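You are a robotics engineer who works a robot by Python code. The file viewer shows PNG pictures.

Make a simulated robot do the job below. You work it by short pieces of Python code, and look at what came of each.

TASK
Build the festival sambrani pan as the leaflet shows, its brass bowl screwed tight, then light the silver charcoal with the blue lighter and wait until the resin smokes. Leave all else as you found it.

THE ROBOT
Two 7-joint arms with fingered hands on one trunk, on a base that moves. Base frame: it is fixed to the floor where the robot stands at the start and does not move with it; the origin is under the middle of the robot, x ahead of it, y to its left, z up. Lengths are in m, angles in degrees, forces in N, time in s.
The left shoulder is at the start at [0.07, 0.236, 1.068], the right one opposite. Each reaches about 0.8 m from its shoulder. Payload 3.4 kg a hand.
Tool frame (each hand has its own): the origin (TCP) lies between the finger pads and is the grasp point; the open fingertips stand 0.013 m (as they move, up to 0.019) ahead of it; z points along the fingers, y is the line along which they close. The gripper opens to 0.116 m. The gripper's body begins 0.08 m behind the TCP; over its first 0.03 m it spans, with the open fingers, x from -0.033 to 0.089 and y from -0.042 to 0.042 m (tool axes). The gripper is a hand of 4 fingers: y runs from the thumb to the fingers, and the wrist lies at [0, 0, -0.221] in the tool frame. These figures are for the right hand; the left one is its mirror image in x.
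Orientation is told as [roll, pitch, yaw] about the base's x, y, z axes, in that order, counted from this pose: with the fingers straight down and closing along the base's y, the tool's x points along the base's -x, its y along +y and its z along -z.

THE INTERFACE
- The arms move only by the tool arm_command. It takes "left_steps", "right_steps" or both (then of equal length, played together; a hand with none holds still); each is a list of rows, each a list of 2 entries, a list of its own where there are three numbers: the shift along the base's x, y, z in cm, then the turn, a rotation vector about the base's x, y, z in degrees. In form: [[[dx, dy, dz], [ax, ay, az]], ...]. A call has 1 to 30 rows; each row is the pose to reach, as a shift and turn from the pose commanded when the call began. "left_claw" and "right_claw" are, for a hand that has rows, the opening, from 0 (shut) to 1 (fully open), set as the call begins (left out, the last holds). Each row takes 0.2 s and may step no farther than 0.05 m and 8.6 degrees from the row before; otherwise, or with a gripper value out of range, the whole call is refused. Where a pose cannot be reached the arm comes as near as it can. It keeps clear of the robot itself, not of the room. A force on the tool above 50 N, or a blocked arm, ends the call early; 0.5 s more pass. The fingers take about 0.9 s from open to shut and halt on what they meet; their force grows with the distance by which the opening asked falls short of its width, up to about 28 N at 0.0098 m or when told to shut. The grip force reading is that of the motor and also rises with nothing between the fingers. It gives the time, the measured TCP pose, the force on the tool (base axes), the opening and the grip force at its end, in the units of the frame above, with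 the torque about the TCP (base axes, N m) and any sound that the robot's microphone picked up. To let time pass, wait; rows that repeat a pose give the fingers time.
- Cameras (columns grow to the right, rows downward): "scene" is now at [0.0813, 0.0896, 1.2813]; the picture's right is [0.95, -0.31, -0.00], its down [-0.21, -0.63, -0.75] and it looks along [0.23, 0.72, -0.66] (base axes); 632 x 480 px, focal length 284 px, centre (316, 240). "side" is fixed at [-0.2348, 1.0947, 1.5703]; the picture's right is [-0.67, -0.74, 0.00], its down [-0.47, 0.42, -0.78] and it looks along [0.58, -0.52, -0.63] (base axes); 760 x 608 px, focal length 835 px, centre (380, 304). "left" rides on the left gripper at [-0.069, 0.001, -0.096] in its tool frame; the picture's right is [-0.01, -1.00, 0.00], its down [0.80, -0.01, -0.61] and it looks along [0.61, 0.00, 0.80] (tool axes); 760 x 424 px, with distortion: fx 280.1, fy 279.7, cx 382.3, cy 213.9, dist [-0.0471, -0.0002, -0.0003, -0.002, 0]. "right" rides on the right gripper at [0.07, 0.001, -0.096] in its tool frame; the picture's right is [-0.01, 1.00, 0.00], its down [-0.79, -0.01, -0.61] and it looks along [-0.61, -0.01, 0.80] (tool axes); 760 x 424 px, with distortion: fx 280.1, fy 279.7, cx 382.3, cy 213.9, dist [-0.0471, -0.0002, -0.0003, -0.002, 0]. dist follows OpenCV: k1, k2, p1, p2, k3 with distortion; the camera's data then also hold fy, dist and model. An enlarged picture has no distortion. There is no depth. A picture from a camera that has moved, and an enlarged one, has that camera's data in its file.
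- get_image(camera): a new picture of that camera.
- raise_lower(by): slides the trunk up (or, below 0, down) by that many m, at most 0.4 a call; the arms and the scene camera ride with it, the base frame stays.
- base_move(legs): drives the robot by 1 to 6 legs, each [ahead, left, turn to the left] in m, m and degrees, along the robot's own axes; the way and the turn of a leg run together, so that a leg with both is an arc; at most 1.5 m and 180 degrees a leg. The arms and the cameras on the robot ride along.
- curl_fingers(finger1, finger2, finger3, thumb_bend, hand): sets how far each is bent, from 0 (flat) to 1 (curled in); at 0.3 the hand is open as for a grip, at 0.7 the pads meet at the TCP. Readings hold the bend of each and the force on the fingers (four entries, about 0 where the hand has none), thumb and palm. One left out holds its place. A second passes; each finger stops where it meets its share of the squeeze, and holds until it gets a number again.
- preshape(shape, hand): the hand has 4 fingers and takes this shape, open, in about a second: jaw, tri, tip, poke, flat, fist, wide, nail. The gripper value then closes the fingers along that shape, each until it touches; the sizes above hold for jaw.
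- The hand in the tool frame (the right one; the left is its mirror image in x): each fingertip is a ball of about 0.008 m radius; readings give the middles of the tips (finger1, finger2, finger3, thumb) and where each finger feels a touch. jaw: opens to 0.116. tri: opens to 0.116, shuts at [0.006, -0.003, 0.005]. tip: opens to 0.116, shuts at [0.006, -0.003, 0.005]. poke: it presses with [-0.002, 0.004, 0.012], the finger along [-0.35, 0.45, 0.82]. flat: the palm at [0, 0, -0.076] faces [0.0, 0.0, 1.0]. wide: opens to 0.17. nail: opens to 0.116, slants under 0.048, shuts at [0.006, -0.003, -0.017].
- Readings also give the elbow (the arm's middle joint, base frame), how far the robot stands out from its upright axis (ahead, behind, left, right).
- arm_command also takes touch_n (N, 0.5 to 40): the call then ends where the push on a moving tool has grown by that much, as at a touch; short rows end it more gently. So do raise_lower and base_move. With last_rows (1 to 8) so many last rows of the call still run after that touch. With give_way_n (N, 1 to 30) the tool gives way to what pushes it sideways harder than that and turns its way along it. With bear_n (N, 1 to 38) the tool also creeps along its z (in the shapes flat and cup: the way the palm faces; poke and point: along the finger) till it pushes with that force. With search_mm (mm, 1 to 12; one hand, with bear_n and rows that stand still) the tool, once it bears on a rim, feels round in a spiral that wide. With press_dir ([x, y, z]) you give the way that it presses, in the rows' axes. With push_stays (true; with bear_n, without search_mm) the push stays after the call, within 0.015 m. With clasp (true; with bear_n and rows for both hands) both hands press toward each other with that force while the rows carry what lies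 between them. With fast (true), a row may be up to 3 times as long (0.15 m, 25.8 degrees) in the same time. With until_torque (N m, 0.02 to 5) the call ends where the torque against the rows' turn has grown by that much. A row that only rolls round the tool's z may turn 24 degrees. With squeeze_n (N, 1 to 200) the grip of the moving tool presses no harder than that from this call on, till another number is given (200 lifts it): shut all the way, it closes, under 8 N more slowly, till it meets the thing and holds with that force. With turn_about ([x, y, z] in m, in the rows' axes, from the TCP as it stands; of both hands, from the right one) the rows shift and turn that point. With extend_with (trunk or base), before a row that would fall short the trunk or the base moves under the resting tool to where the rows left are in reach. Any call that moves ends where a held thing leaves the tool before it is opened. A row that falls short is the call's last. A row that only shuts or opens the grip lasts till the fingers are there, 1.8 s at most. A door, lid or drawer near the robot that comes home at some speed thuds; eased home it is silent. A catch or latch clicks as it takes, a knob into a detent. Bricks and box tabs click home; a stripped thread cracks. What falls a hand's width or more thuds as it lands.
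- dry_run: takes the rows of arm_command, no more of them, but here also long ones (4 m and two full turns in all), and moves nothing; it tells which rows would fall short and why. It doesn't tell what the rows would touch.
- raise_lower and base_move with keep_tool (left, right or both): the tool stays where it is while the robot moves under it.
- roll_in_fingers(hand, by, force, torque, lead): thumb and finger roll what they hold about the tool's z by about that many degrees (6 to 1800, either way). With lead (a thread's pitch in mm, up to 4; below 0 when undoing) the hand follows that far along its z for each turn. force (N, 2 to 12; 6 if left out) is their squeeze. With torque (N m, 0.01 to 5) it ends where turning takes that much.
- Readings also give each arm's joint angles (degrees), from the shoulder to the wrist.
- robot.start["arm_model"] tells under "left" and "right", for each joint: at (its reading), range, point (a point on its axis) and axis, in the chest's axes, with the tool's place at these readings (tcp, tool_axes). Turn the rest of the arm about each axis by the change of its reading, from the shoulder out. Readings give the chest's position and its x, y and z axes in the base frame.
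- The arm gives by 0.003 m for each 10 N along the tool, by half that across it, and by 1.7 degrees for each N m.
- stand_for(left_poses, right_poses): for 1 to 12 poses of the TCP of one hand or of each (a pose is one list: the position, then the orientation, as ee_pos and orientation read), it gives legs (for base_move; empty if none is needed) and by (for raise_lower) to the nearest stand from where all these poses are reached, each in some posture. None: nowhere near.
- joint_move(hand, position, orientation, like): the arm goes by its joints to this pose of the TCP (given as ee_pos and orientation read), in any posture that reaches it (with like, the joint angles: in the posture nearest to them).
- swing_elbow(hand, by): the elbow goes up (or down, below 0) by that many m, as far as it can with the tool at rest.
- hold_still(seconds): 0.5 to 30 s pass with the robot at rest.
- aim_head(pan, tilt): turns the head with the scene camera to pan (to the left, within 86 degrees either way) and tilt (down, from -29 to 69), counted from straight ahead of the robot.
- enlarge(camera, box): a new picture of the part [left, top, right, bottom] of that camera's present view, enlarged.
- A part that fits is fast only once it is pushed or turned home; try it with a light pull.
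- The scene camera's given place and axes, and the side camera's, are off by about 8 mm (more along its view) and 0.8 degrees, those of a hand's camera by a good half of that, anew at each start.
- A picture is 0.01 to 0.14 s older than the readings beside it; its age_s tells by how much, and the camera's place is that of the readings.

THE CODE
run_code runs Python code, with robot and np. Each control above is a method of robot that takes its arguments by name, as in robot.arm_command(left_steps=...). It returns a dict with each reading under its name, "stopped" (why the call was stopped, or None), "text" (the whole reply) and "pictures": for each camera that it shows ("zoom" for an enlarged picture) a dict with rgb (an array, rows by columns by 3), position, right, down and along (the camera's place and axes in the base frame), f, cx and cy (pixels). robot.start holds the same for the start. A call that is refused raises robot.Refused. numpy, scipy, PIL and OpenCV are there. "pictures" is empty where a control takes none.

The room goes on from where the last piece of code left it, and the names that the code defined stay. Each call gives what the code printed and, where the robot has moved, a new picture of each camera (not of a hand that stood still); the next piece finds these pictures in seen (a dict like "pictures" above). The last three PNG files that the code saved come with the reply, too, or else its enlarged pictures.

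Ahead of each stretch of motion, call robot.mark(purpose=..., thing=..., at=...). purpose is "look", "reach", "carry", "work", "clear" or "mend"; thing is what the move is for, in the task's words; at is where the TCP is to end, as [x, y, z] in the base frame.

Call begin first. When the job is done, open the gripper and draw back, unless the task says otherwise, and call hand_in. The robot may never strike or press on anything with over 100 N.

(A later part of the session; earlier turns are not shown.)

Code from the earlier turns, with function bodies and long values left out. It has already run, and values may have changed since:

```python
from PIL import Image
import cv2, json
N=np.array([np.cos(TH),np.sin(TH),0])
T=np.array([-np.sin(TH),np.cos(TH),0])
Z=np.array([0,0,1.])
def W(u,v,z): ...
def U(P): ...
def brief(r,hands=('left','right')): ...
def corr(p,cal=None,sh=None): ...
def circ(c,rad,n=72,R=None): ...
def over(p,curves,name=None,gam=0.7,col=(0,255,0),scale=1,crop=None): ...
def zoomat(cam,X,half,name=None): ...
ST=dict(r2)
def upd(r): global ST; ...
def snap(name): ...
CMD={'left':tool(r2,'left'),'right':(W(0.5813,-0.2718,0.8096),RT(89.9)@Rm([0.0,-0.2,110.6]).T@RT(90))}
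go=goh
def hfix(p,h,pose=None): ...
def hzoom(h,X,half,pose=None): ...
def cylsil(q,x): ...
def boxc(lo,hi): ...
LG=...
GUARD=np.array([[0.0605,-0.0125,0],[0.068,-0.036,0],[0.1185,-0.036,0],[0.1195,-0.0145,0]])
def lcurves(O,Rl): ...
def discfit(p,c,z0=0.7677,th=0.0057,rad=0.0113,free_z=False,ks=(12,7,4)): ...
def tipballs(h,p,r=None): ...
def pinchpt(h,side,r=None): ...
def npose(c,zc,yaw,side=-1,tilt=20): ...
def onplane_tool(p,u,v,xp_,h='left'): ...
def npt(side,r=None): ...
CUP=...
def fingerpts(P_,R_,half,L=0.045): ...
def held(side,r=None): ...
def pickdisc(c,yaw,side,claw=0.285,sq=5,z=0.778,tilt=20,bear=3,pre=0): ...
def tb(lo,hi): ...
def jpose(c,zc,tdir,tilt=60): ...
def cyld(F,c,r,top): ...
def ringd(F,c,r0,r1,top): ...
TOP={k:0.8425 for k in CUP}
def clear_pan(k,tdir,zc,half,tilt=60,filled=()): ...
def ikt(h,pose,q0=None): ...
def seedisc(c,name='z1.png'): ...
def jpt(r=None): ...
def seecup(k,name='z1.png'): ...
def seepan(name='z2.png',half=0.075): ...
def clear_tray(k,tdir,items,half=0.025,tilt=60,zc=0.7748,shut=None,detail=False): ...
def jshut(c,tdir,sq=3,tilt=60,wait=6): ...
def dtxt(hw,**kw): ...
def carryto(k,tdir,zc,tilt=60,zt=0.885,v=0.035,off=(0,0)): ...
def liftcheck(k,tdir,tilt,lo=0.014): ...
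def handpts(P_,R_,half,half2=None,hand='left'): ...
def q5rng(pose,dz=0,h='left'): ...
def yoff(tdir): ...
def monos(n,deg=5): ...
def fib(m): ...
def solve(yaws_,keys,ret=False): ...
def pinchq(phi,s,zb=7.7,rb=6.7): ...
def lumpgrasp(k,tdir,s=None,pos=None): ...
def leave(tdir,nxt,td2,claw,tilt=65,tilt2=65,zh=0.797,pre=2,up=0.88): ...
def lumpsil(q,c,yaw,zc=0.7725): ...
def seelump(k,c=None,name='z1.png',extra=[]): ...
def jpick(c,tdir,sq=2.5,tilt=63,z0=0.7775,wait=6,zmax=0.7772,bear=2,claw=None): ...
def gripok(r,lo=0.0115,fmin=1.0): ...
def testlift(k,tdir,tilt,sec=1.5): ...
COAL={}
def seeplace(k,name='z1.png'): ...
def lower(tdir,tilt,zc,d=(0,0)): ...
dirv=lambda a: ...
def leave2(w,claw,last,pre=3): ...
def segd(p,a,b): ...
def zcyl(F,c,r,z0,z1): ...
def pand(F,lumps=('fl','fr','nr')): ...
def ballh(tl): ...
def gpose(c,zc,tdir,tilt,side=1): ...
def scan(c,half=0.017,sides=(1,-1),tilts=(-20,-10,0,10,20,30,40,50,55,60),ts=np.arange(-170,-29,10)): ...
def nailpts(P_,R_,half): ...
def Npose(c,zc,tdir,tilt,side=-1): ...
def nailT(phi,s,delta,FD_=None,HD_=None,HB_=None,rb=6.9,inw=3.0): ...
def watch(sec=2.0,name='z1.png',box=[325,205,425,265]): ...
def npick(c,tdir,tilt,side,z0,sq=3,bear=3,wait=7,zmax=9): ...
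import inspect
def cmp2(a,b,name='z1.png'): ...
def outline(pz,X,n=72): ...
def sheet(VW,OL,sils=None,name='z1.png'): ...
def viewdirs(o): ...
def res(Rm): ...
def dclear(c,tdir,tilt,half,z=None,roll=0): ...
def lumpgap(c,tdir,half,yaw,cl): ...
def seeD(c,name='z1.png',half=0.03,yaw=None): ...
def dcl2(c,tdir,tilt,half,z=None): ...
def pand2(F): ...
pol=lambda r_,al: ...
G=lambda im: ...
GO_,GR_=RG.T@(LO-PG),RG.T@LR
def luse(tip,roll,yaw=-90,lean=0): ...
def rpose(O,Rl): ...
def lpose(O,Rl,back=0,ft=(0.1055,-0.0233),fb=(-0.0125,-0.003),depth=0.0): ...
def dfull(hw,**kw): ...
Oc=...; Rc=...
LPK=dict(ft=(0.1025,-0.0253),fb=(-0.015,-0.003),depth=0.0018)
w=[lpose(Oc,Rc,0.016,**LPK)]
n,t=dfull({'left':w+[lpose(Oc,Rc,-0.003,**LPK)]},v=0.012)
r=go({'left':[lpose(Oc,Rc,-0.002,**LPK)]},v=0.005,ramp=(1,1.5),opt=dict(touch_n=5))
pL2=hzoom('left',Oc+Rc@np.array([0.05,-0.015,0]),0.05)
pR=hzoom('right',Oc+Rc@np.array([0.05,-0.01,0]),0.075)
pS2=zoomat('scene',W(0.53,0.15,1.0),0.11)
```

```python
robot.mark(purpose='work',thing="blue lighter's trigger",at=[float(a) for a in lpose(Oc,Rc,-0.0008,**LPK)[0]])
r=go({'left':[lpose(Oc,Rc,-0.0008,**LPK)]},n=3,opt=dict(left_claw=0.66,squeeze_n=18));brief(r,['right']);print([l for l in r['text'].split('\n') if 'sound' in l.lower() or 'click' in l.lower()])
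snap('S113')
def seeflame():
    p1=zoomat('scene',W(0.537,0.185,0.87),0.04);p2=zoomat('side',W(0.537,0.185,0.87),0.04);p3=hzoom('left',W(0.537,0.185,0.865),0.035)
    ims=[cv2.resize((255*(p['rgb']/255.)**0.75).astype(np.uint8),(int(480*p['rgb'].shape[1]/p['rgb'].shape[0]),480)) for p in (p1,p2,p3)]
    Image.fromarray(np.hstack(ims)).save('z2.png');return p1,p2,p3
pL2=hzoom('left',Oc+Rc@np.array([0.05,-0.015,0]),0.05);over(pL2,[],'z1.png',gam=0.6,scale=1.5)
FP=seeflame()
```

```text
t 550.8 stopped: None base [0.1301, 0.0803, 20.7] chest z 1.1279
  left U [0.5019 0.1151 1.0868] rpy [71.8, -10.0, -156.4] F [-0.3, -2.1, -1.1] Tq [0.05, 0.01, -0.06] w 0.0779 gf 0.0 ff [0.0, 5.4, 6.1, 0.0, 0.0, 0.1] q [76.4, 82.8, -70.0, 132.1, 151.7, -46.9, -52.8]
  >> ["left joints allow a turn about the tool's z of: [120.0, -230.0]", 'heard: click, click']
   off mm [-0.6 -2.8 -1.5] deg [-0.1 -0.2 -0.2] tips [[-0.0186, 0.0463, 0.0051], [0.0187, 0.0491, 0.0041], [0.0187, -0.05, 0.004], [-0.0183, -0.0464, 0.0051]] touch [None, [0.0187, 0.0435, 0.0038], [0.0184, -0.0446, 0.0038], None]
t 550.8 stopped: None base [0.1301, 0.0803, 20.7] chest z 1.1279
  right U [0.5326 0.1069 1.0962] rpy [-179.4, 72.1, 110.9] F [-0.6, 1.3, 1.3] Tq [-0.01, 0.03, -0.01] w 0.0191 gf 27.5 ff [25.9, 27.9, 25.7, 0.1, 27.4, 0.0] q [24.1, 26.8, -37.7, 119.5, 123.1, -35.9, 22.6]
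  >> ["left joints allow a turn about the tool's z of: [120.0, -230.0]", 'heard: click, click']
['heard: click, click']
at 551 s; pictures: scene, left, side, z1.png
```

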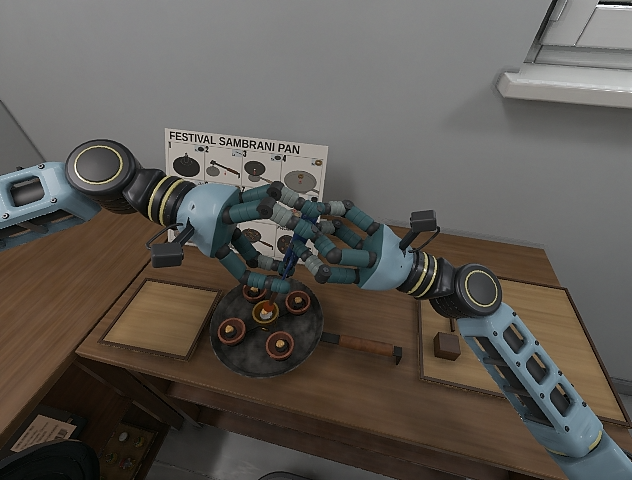

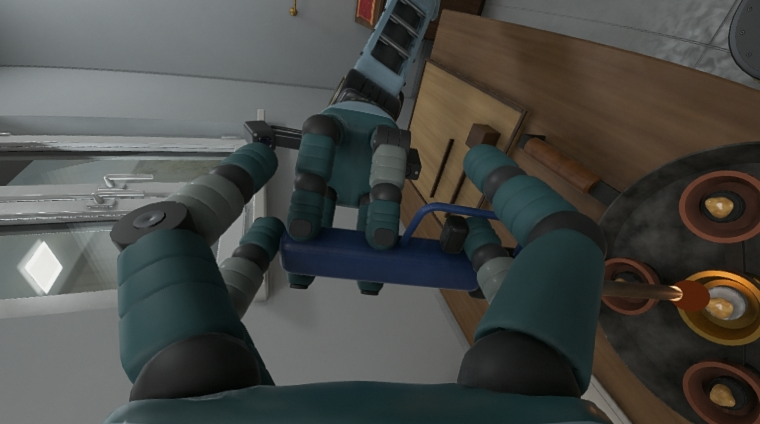

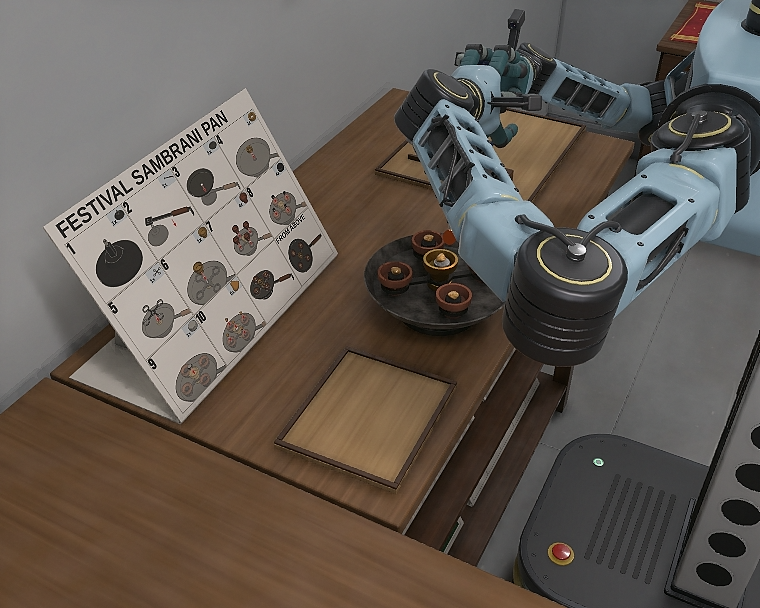

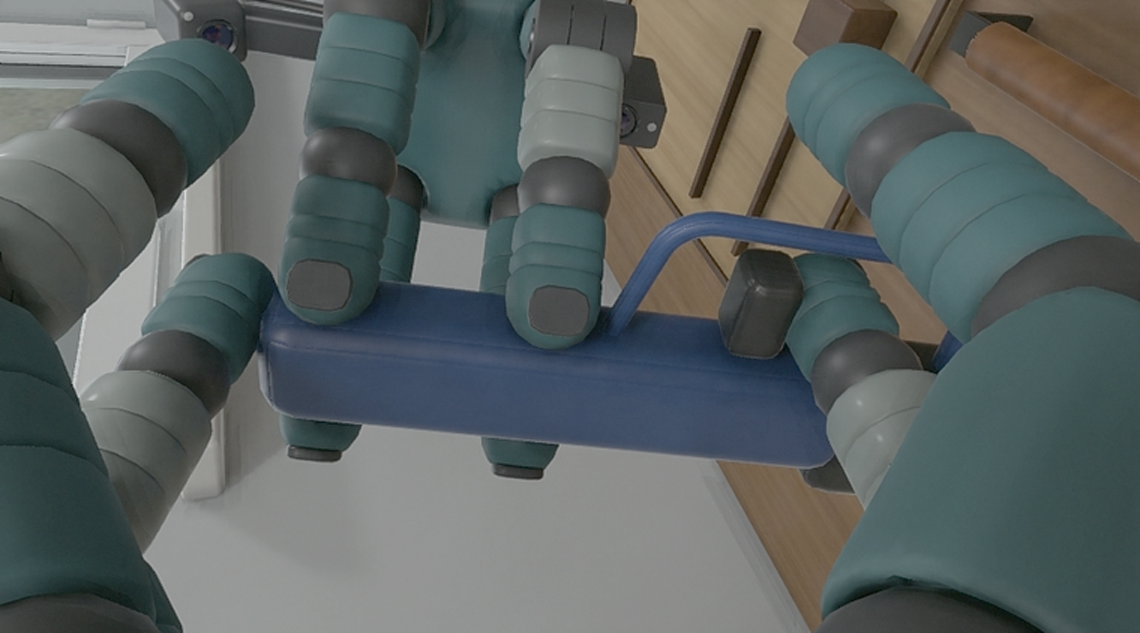

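View z2.png

```text
The path z2.png is not an absolute path, it should start with `/`. Maybe you meant /z2.png?
```

```python
for i,p in enumerate(FP): over(p,[circ(W(*CUP['bw'],TOP['bw']),0.0213),circ(W(*COAL['bw'],0.849),0.0104)],'z%d.png'%(i+1),gam=0.75,scale=1.5)
```

```text
at 551 s; pictures: z1.png, z2.png, z3.png
```

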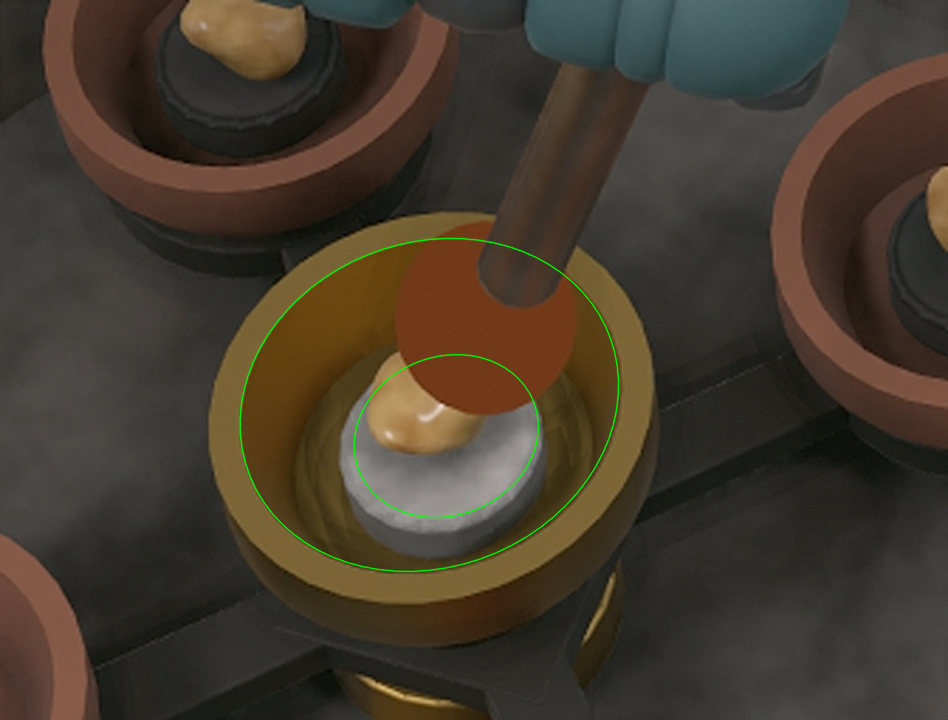

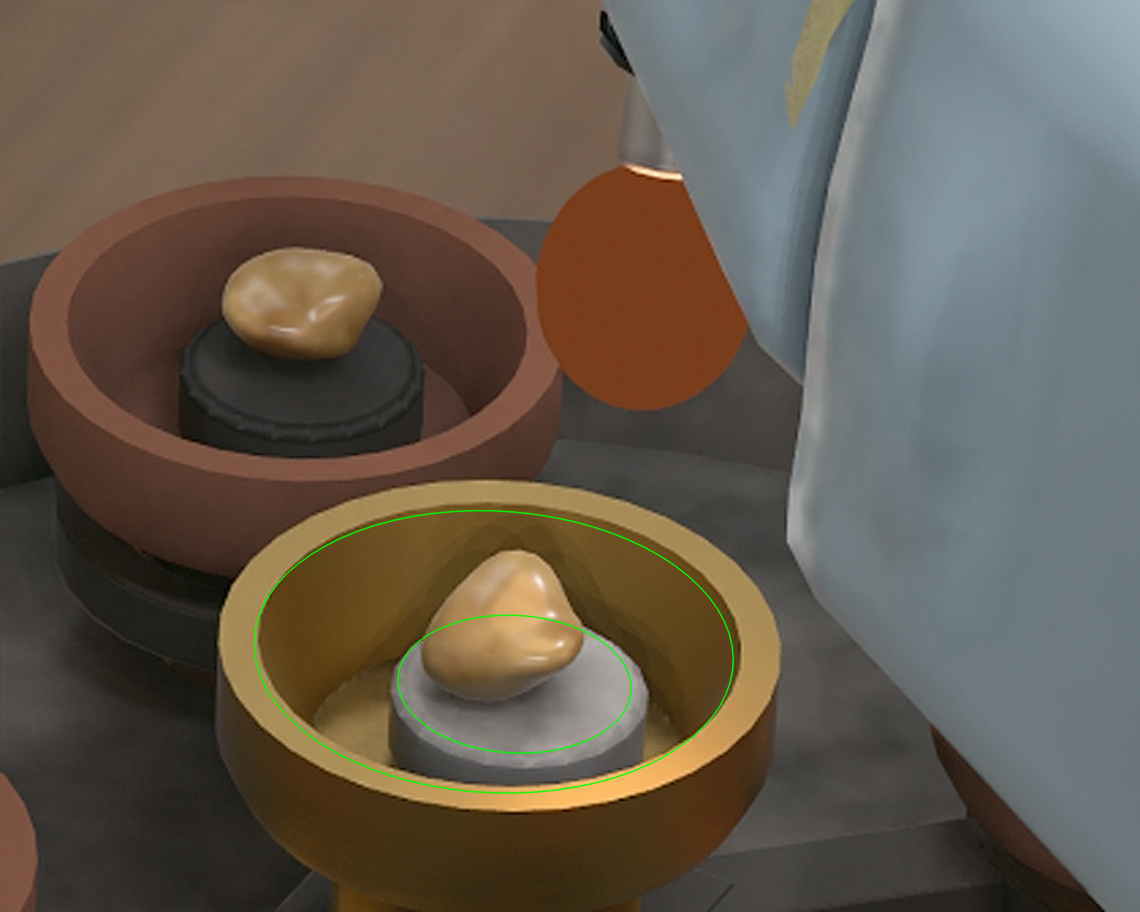

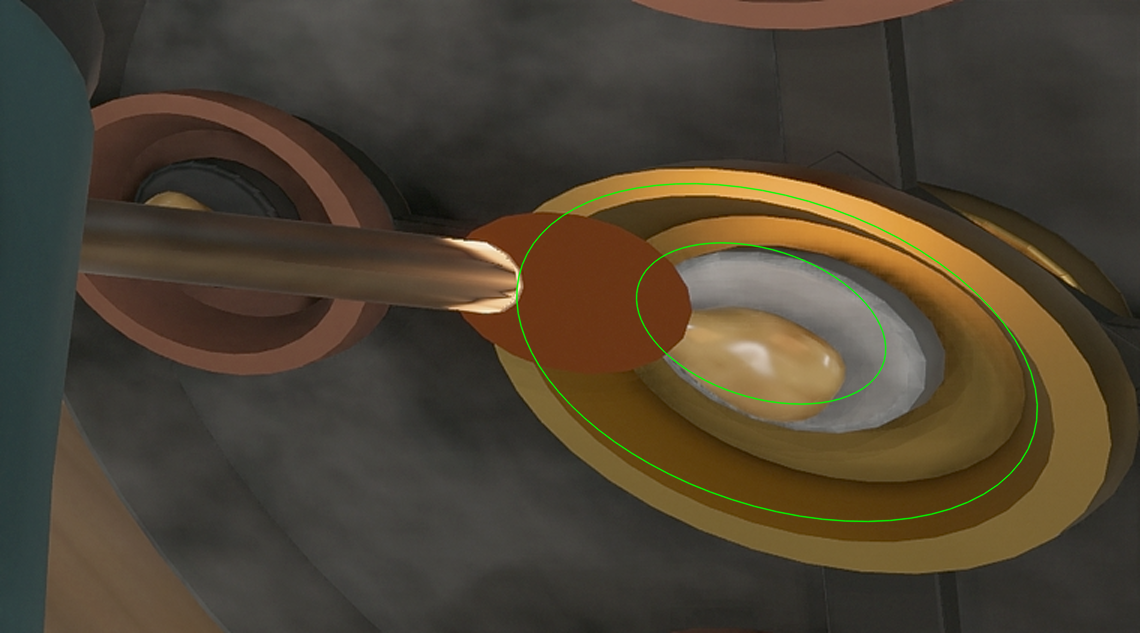

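```python
def tri2(ps,uvs):
    A=np.zeros((3,3));b=np.zeros(3);L=[]
    for p,uv in zip(ps,uvs):
        q=corr(p);u_,v_=(np.array(uv)+0.5)/1.5-0.5;d=q['along']+(u_-q['cx'])/q['f']*q['right']+(v_-q['cy'])/q['f']*q['down'];d/=np.linalg.norm(d);M=np.eye(3)-np.outer(d,d);A+=M;b+=M@q['position'];L.append((M,q['position']))
    X=np.linalg.solve(A,b);return np.round(U(X),4),np.round([np.linalg.norm(M@(X-c))*1e3 for M,c in L],1)
for nm,uv in dict(flame=[(486,318),(645,287)],tip=[(519,270),(660,165)],lump=[(424,405),(502,630)],silver=[(444,446),(519,690)]).items(): print(nm,*tri2(FP[:2],uv))
print(U(Oc+Rc@np.array([0.2425,0.001,0])))
```

```text
flame [0.5328 0.1802 0.887 ] [0. 0.]
tip [0.5338 0.1757 0.8968] [0.2 0.2]
lump [0.5387 0.1929 0.8555] [0.6 0.6]
silver [0.5377 0.1911 0.8483] [0.3 0.3]
[0.536  0.1787 0.895 ]
at 551 s; pictures: none, as the robot has not moved
```

```python
dF=0.0022*N+0.0040*T-0.033*Z
hw={h:[(CMD[h][0]+dF,None)] for h in ('left','right')}
n,t=dfull(hw,v=0.008,ramp=(1.5,2.5));print(n,t)
if t.startswith('every'):
    robot.mark(purpose='work',thing='flame of the blue lighter onto the silver charcoal',at=[float(a) for a in hw['right'][0][0]])
    r=go(hw,v=0.008,ramp=(1.5,2.5));T_ON=r['time_s']
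    snap('S114');FP=seeflame()
    for i,p in enumerate(FP): over(p,[],'z%d.png'%(i+1),gam=0.75,scale=1.5)
```

```text
6 every row is in reach
t 552.5 stopped: None base [0.1301, 0.0803, 20.7] chest z 1.1279
  left U [0.5044 0.1205 1.0556] rpy [71.9, -9.9, -156.3] F [0.7, -2.4, -1.1] Tq [-0.02, 0.06, -0.07] w 0.0778 gf 0.1 ff [0.1, 10.0, 9.2, 0.1, 0.1, 0.0] q [71.8, 83.5, -72.1, 131.8, 151.6, -45.7, -59.5]
  right U [0.5358 0.1107 1.0627] rpy [-179.5, 72.1, 110.7] F [-0.9, 3.4, -0.6] Tq [-0.02, 0.0, 0.01] w 0.0189 gf 27.8 ff [25.1, 27.8, 27.8, 0.1, 24.6, 0.1] q [19.7, 24.4, -37.3, 115.8, 123.9, -39.5, 15.9]
  >> ["left joints allow a turn about the tool's z of: [110.0, -230.0]", "right joints allow a turn about the tool's z of: [180.0, -200.0]"]
   off mm [-0.4 -1.4  0.3] deg [-0.2 -0.3 -0.1] tips [[-0.0186, 0.0463, 0.0051], [0.0187, 0.0498, 0.0059], [0.019, -0.0466, 0.0048], [-0.0183, -0.0464, 0.0051]] touch [None, [0.0186, 0.0429, 0.0045], [0.0172, -0.0414, 0.0049], None]
   off mm [-1.4 -0.4 -0.5] deg [-0.1  0.2 -0.2] tips [[0.0185, 0.0178, 0.0036], [-0.0184, 0.0161, 0.0037], [-0.0185, -0.017, 0.004], [0.0198, -0.015, 0.0043]] touch [[0.0188, 0.0131, 0.0037], [-0.0183, 0.0119, 0.0034], [-0.0193, -0.0128, 0.0039], [0.0189, -0.0104, 0.0046]]
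at 553 s; pictures: scene, right, left, side, z1.png, z2.png, z3.png
```

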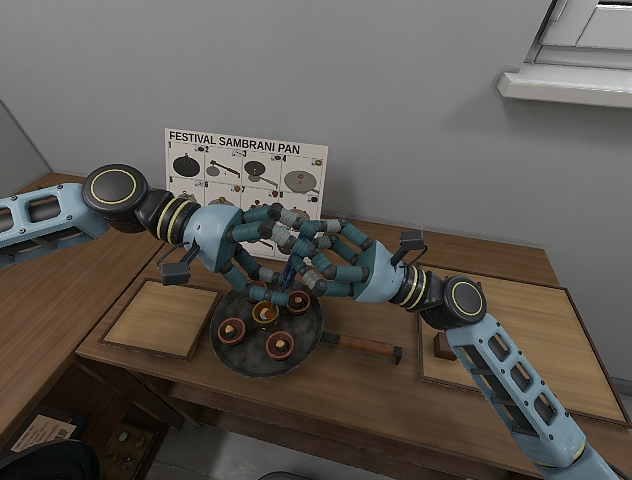

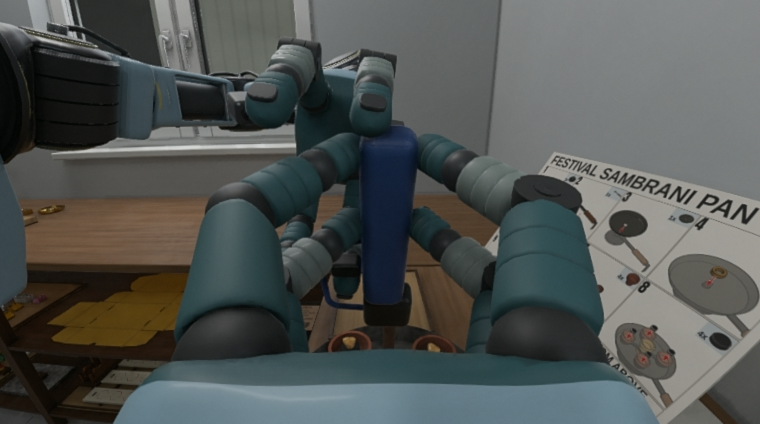

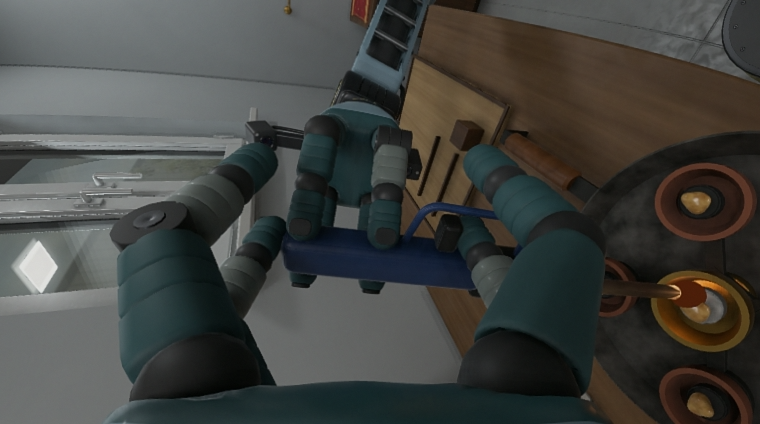

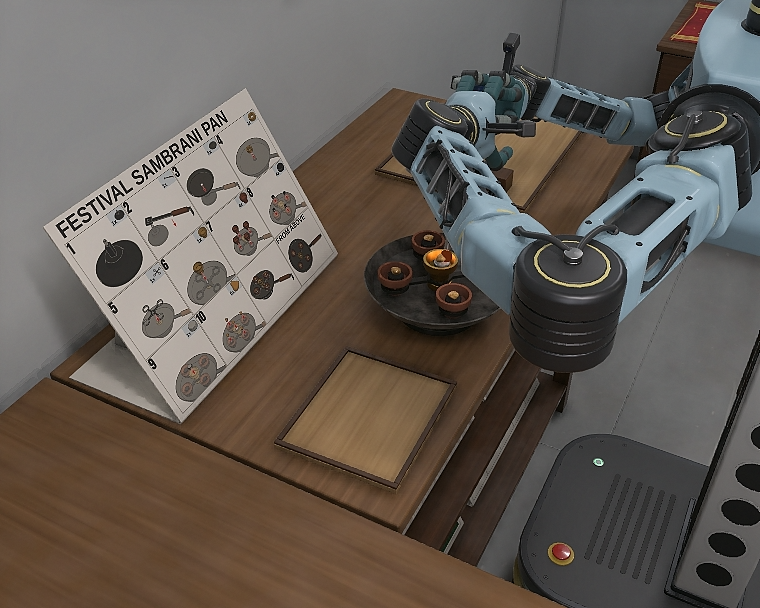

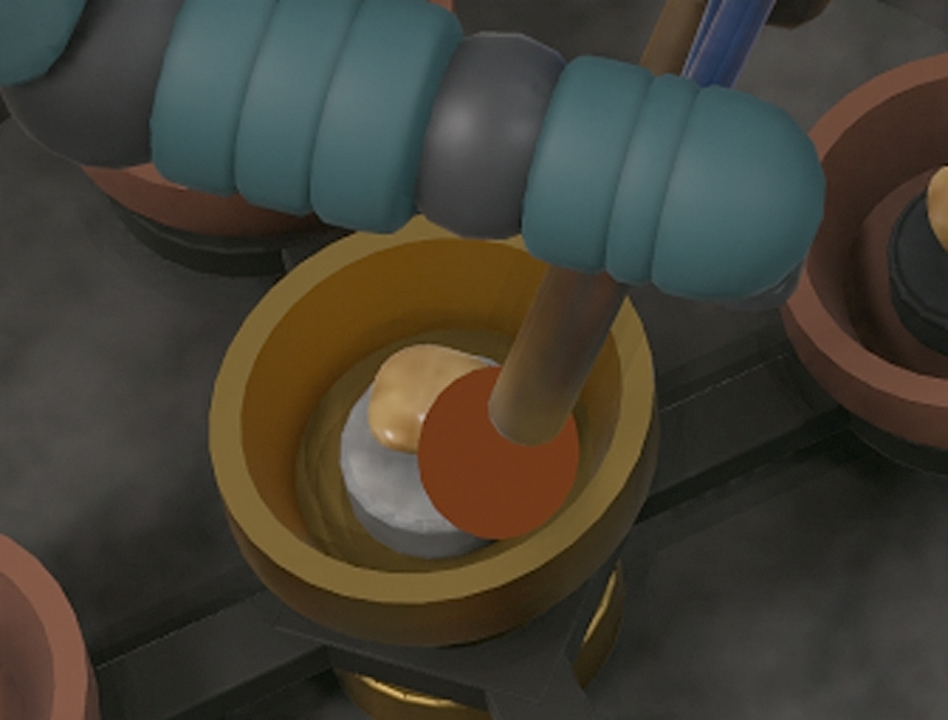

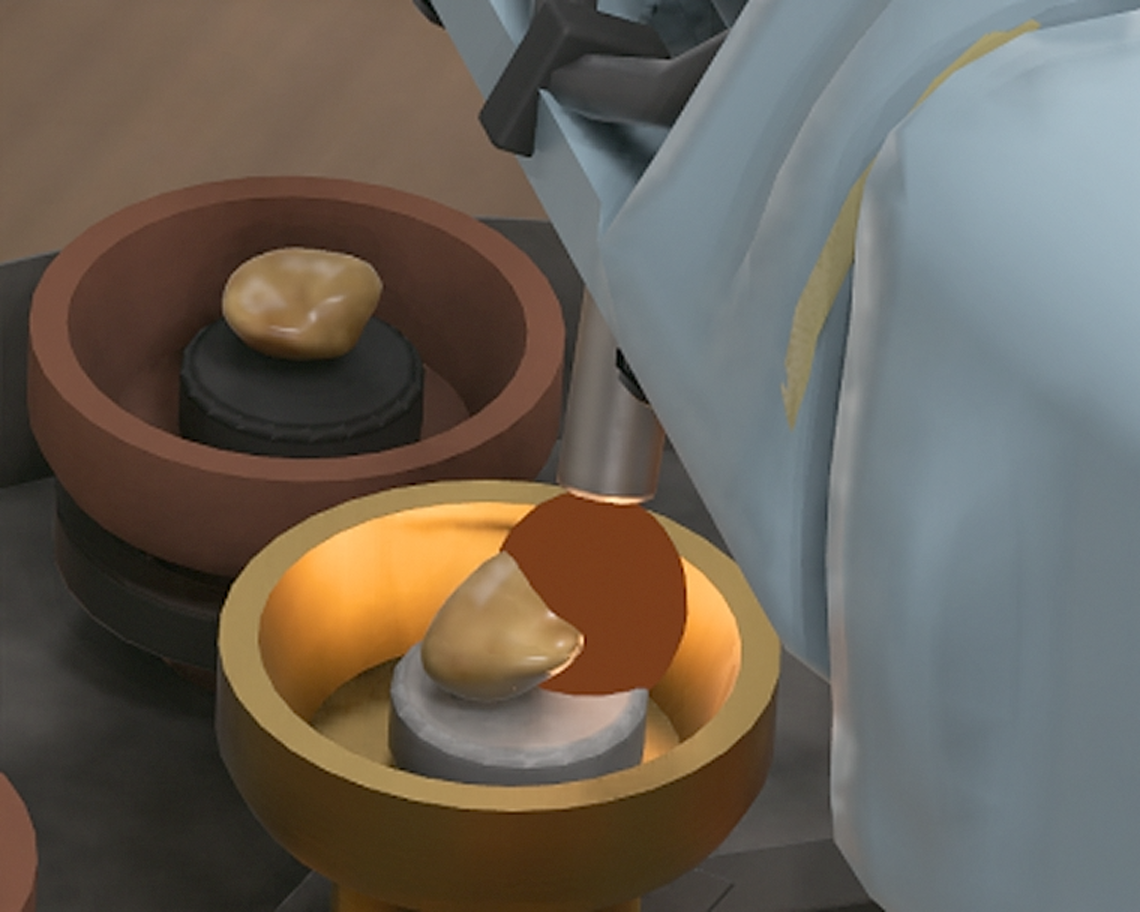

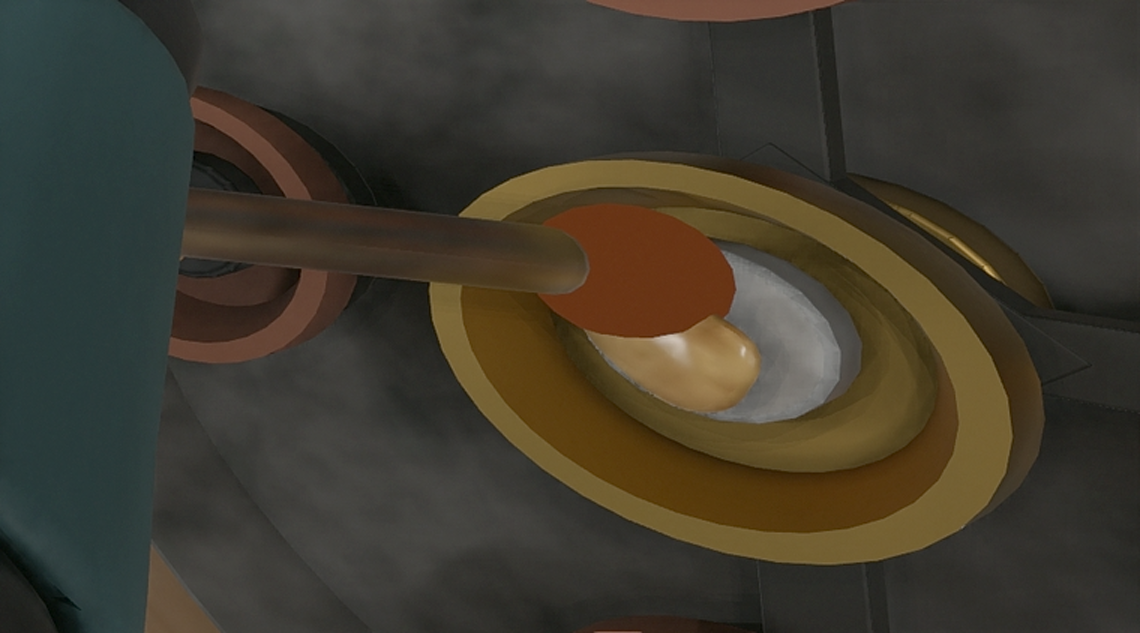

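```python
def heard(r): return [l for l in r['text'].split('\n') if 'heard' in l.lower()]
def look3(name='z1.png',half=0.035,zc=0.865):
    p1=zoomat('scene',W(0.537,0.188,zc),half);p2=zoomat('side',W(0.537,0.188,zc),half)
    ims=[cv2.resize((255*(p['rgb']/255.)**0.8).astype(np.uint8),(int(520*p['rgb'].shape[1]/p['rgb'].shape[0]),520)) for p in (p1,p2)]
    Image.fromarray(np.hstack(ims)).save(name)
r=upd(robot.hold_still(seconds=3));print(r['time_s'],heard(r),r['left_finger forces']);look3('z1.png')
```

```text
555.5 [] [0.0, 13.5, 11.2, 0.0, 0.0, 0.1]
at 556 s; pictures: scene, side, z1.png
```

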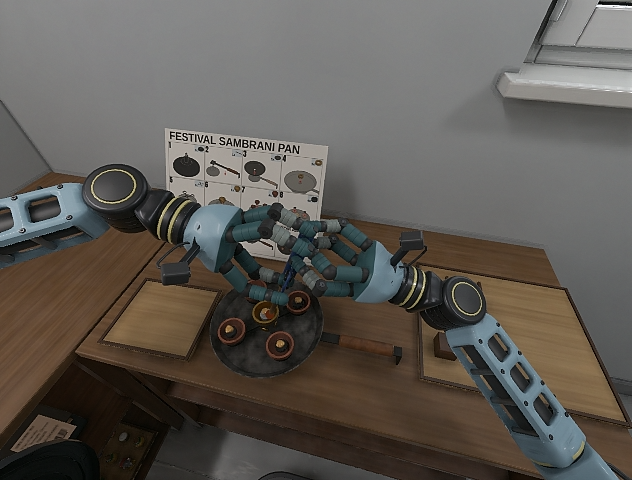

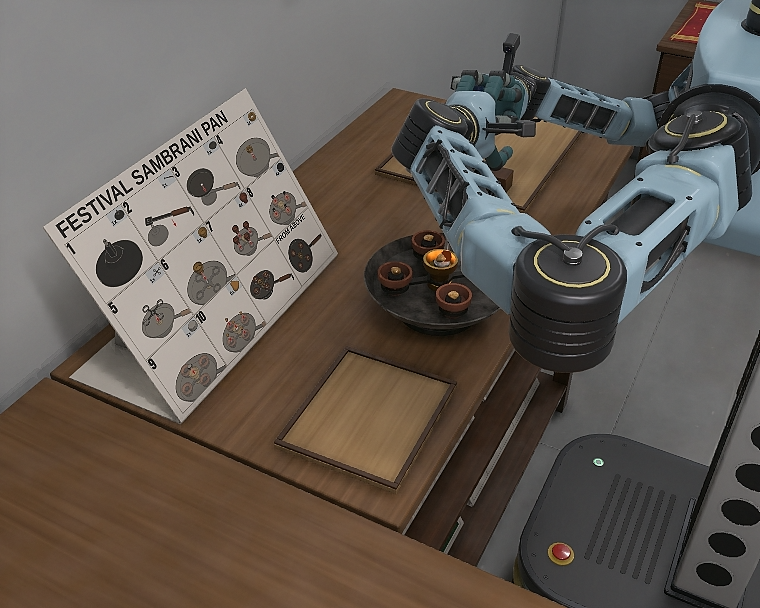

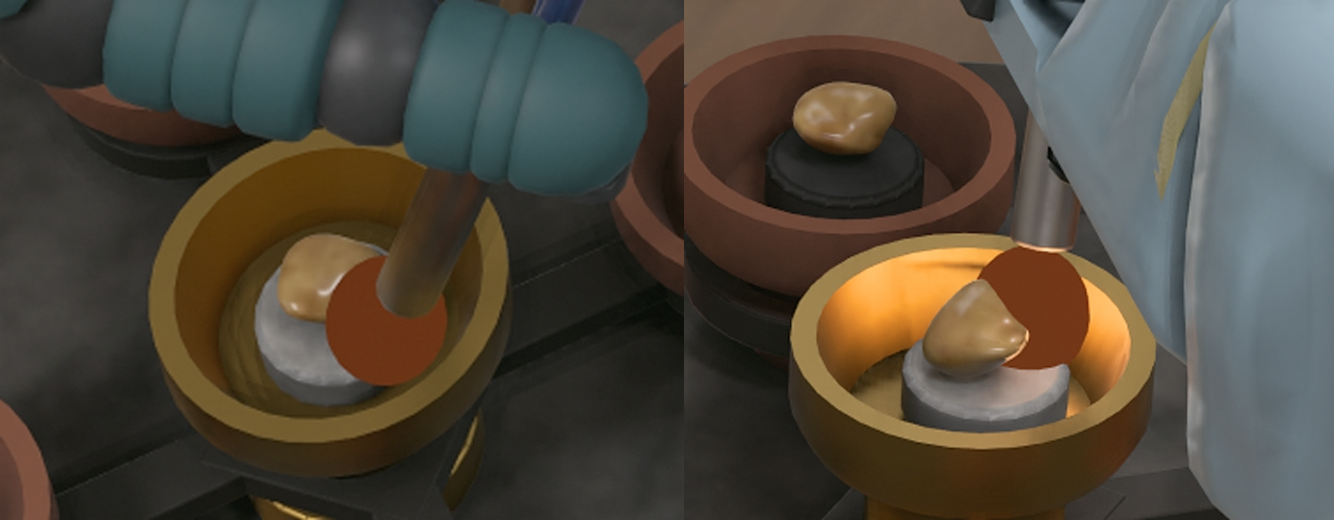

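```python
r=upd(robot.hold_still(seconds=4));print(r['time_s'],heard(r),r['left_finger forces']);look3('z1.png')
```

```text
559.5 [] [0.0, 16.7, 15.1, 0.1, 0.1, 0.0]
at 560 s; pictures: scene, side, z1.png
```

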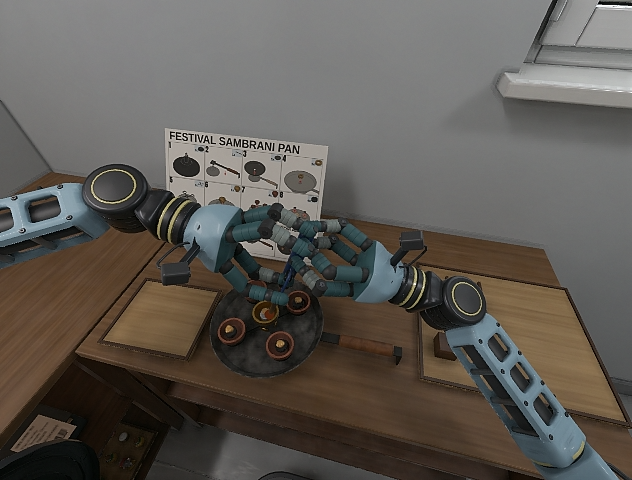

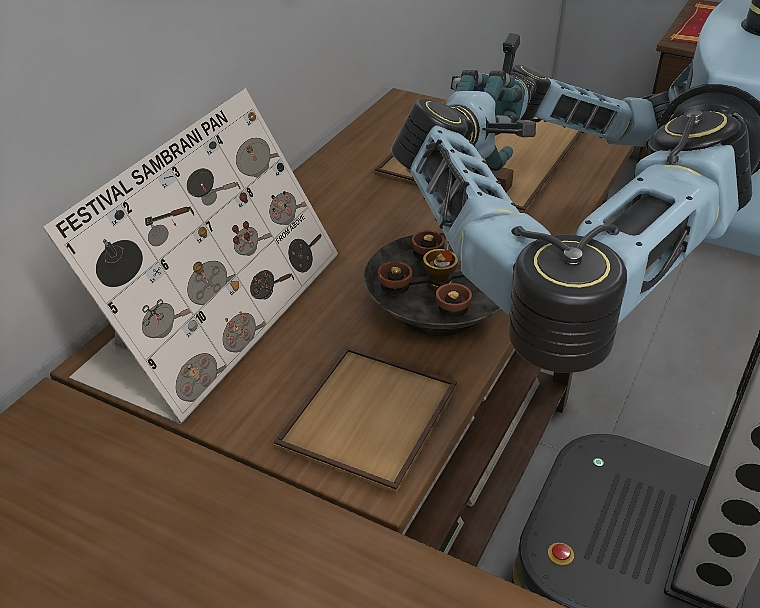

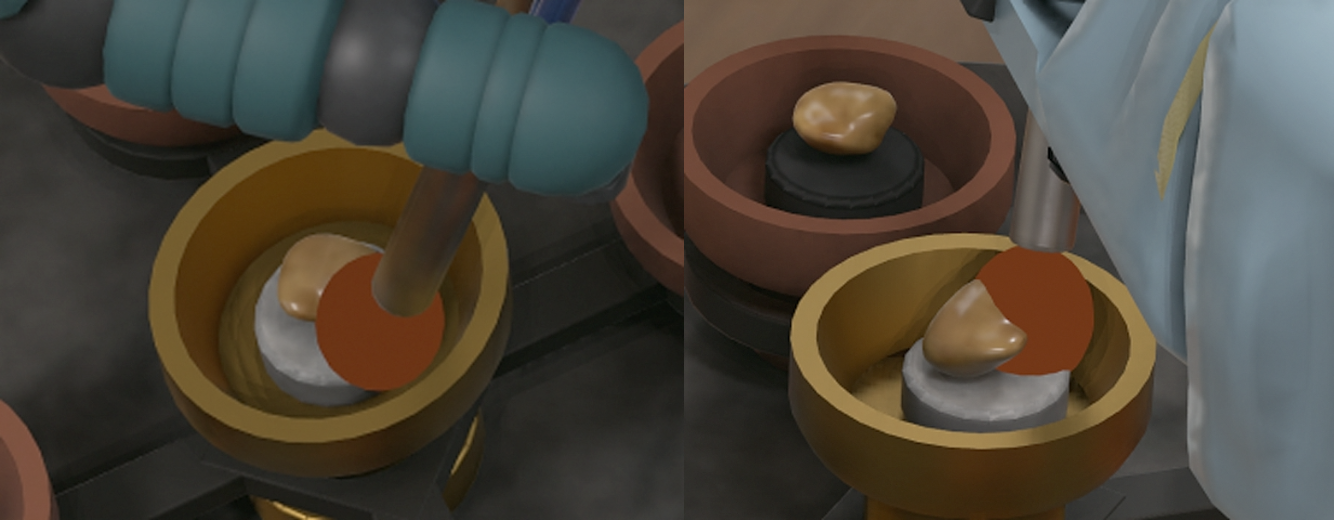

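```python
r=upd(robot.hold_still(seconds=5));print(r['time_s'],heard(r),r['left_finger forces']);look3('z1.png');look3('z2.png',half=0.09,zc=0.9)
```

```text
564.5 [] [0.1, 20.0, 18.3, 0.0, 0.0, 0.0]
at 565 s; pictures: scene, side, z1.png, z2.png
```

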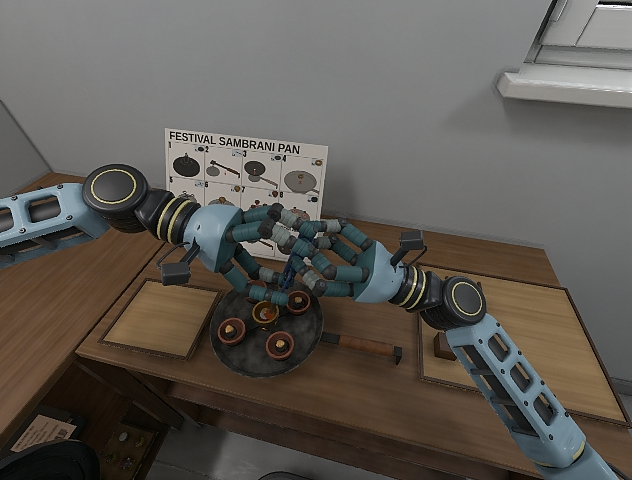

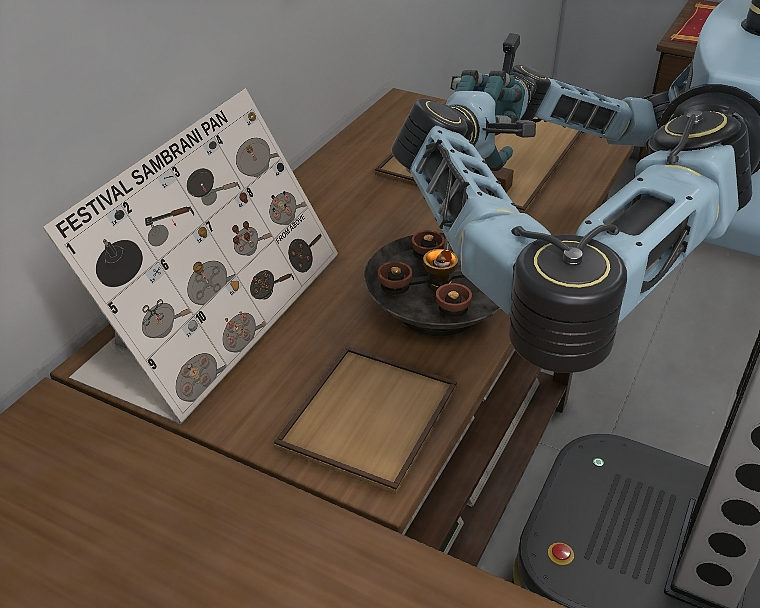

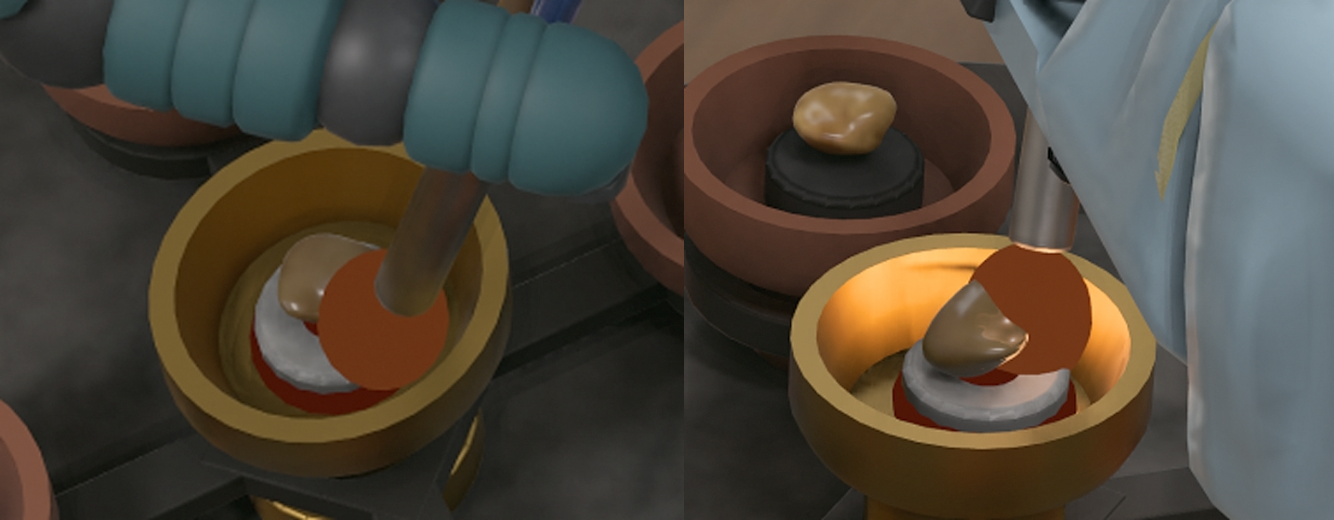

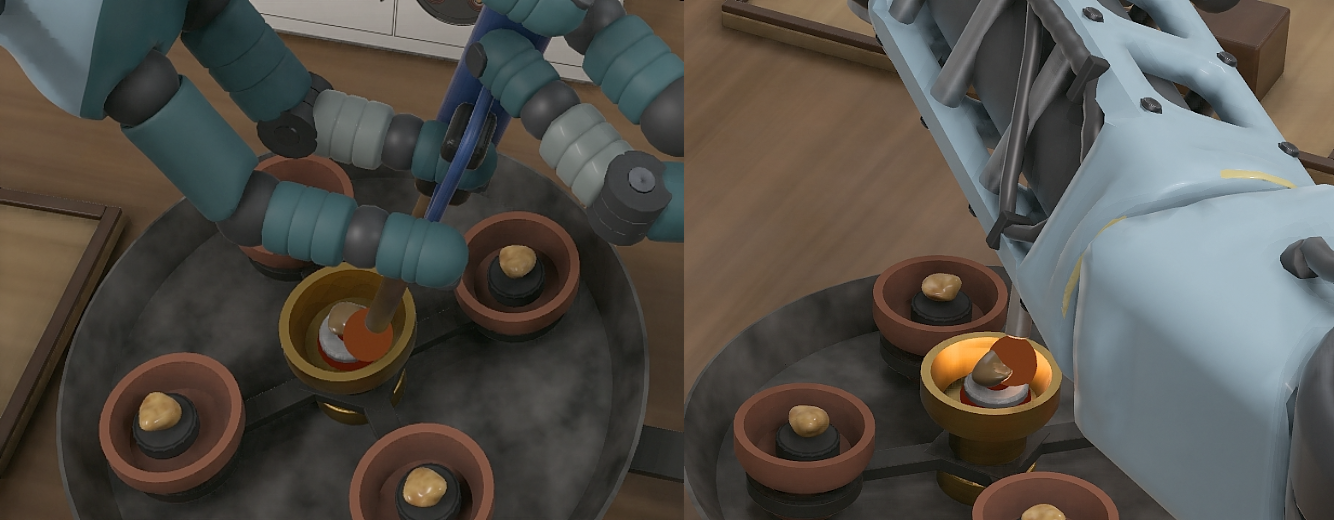

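```python
snap('S115')
hw={h:[(CMD[h][0]+0.04*Z-0.003*T,None)] for h in ('left','right')}
robot.mark(purpose='clear',thing='blue lighter away from the silver charcoal',at=[float(a) for a in hw['right'][0][0]])
r=go(hw,v=0.014,ramp=(1.5,2),opt=dict(left_claw=0.89));print(heard(r))
snap('S116');look3('z1.png');look3('z2.png',half=0.09,zc=0.9)
Oc,Rc=CMD['right'][0]+CMD['right'][1]@GO_,CMD['right'][1]@GR_
pL2=hzoom('left',Oc+Rc@np.array([0.05,-0.015,0]),0.05);over(pL2,[],'z3.png',gam=0.6,scale=1.5)
```

```text
t 566.1 stopped: None base [0.1301, 0.0803, 20.7] chest z 1.1281
  left U [0.5055 0.1178 1.094 ] rpy [72.0, -10.1, -156.4] F [-1.2, 1.2, -1.2] Tq [0.03, -0.08, -0.02] w 0.1043 gf 0.1 ff [0.2, 2.0, 3.2, 0.0, 0.0, 0.1] q [75.8, 82.6, -68.0, 131.2, 152.2, -48.0, -52.0]
  right U [0.5358 0.1062 1.103 ] rpy [-179.6, 72.1, 110.7] F [0.0, -1.2, -0.5] Tq [0.0, 0.11, 0.12] w 0.0187 gf 28.3 ff [25.4, 28.1, 29.0, 0.0, 24.3, 0.0] q [25.7, 27.1, -38.0, 119.2, 123.7, -35.5, 23.3]
  >> ["left joints allow a turn about the tool's z of: [120.0, -220.0]", "right joints allow a turn about the tool's z of: [180.0, -200.0]"]
   off mm [ 0.7 -1.1 -1.3] deg [-0.3 -0.1 -0.2] tips [[-0.0191, 0.0602, 0.0053], [0.0191, 0.0511, 0.0073], [0.0189, -0.054, 0.0056], [-0.0179, -0.0604, 0.0052]] touch [None, [0.0203, 0.0437, 0.0073], [0.018, -0.0484, 0.0036], None]
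   off mm [-1.4 -1.8 -0.2] deg [-0.1  0.1 -0.1] tips [[0.0185, 0.0178, 0.0036], [-0.0184, 0.0161, 0.0037], [-0.0185, -0.017, 0.004], [0.0178, -0.0158, 0.0049]] touch [[0.0192, 0.0124, 0.0042], [-0.0177, 0.0121, 0.0042], [-0.0196, -0.0123, 0.0037], [0.0177, -0.011, 0.0036]]
[]
at 566 s; pictures: scene, right, left, side, z1.png, z2.png, z3.png
```

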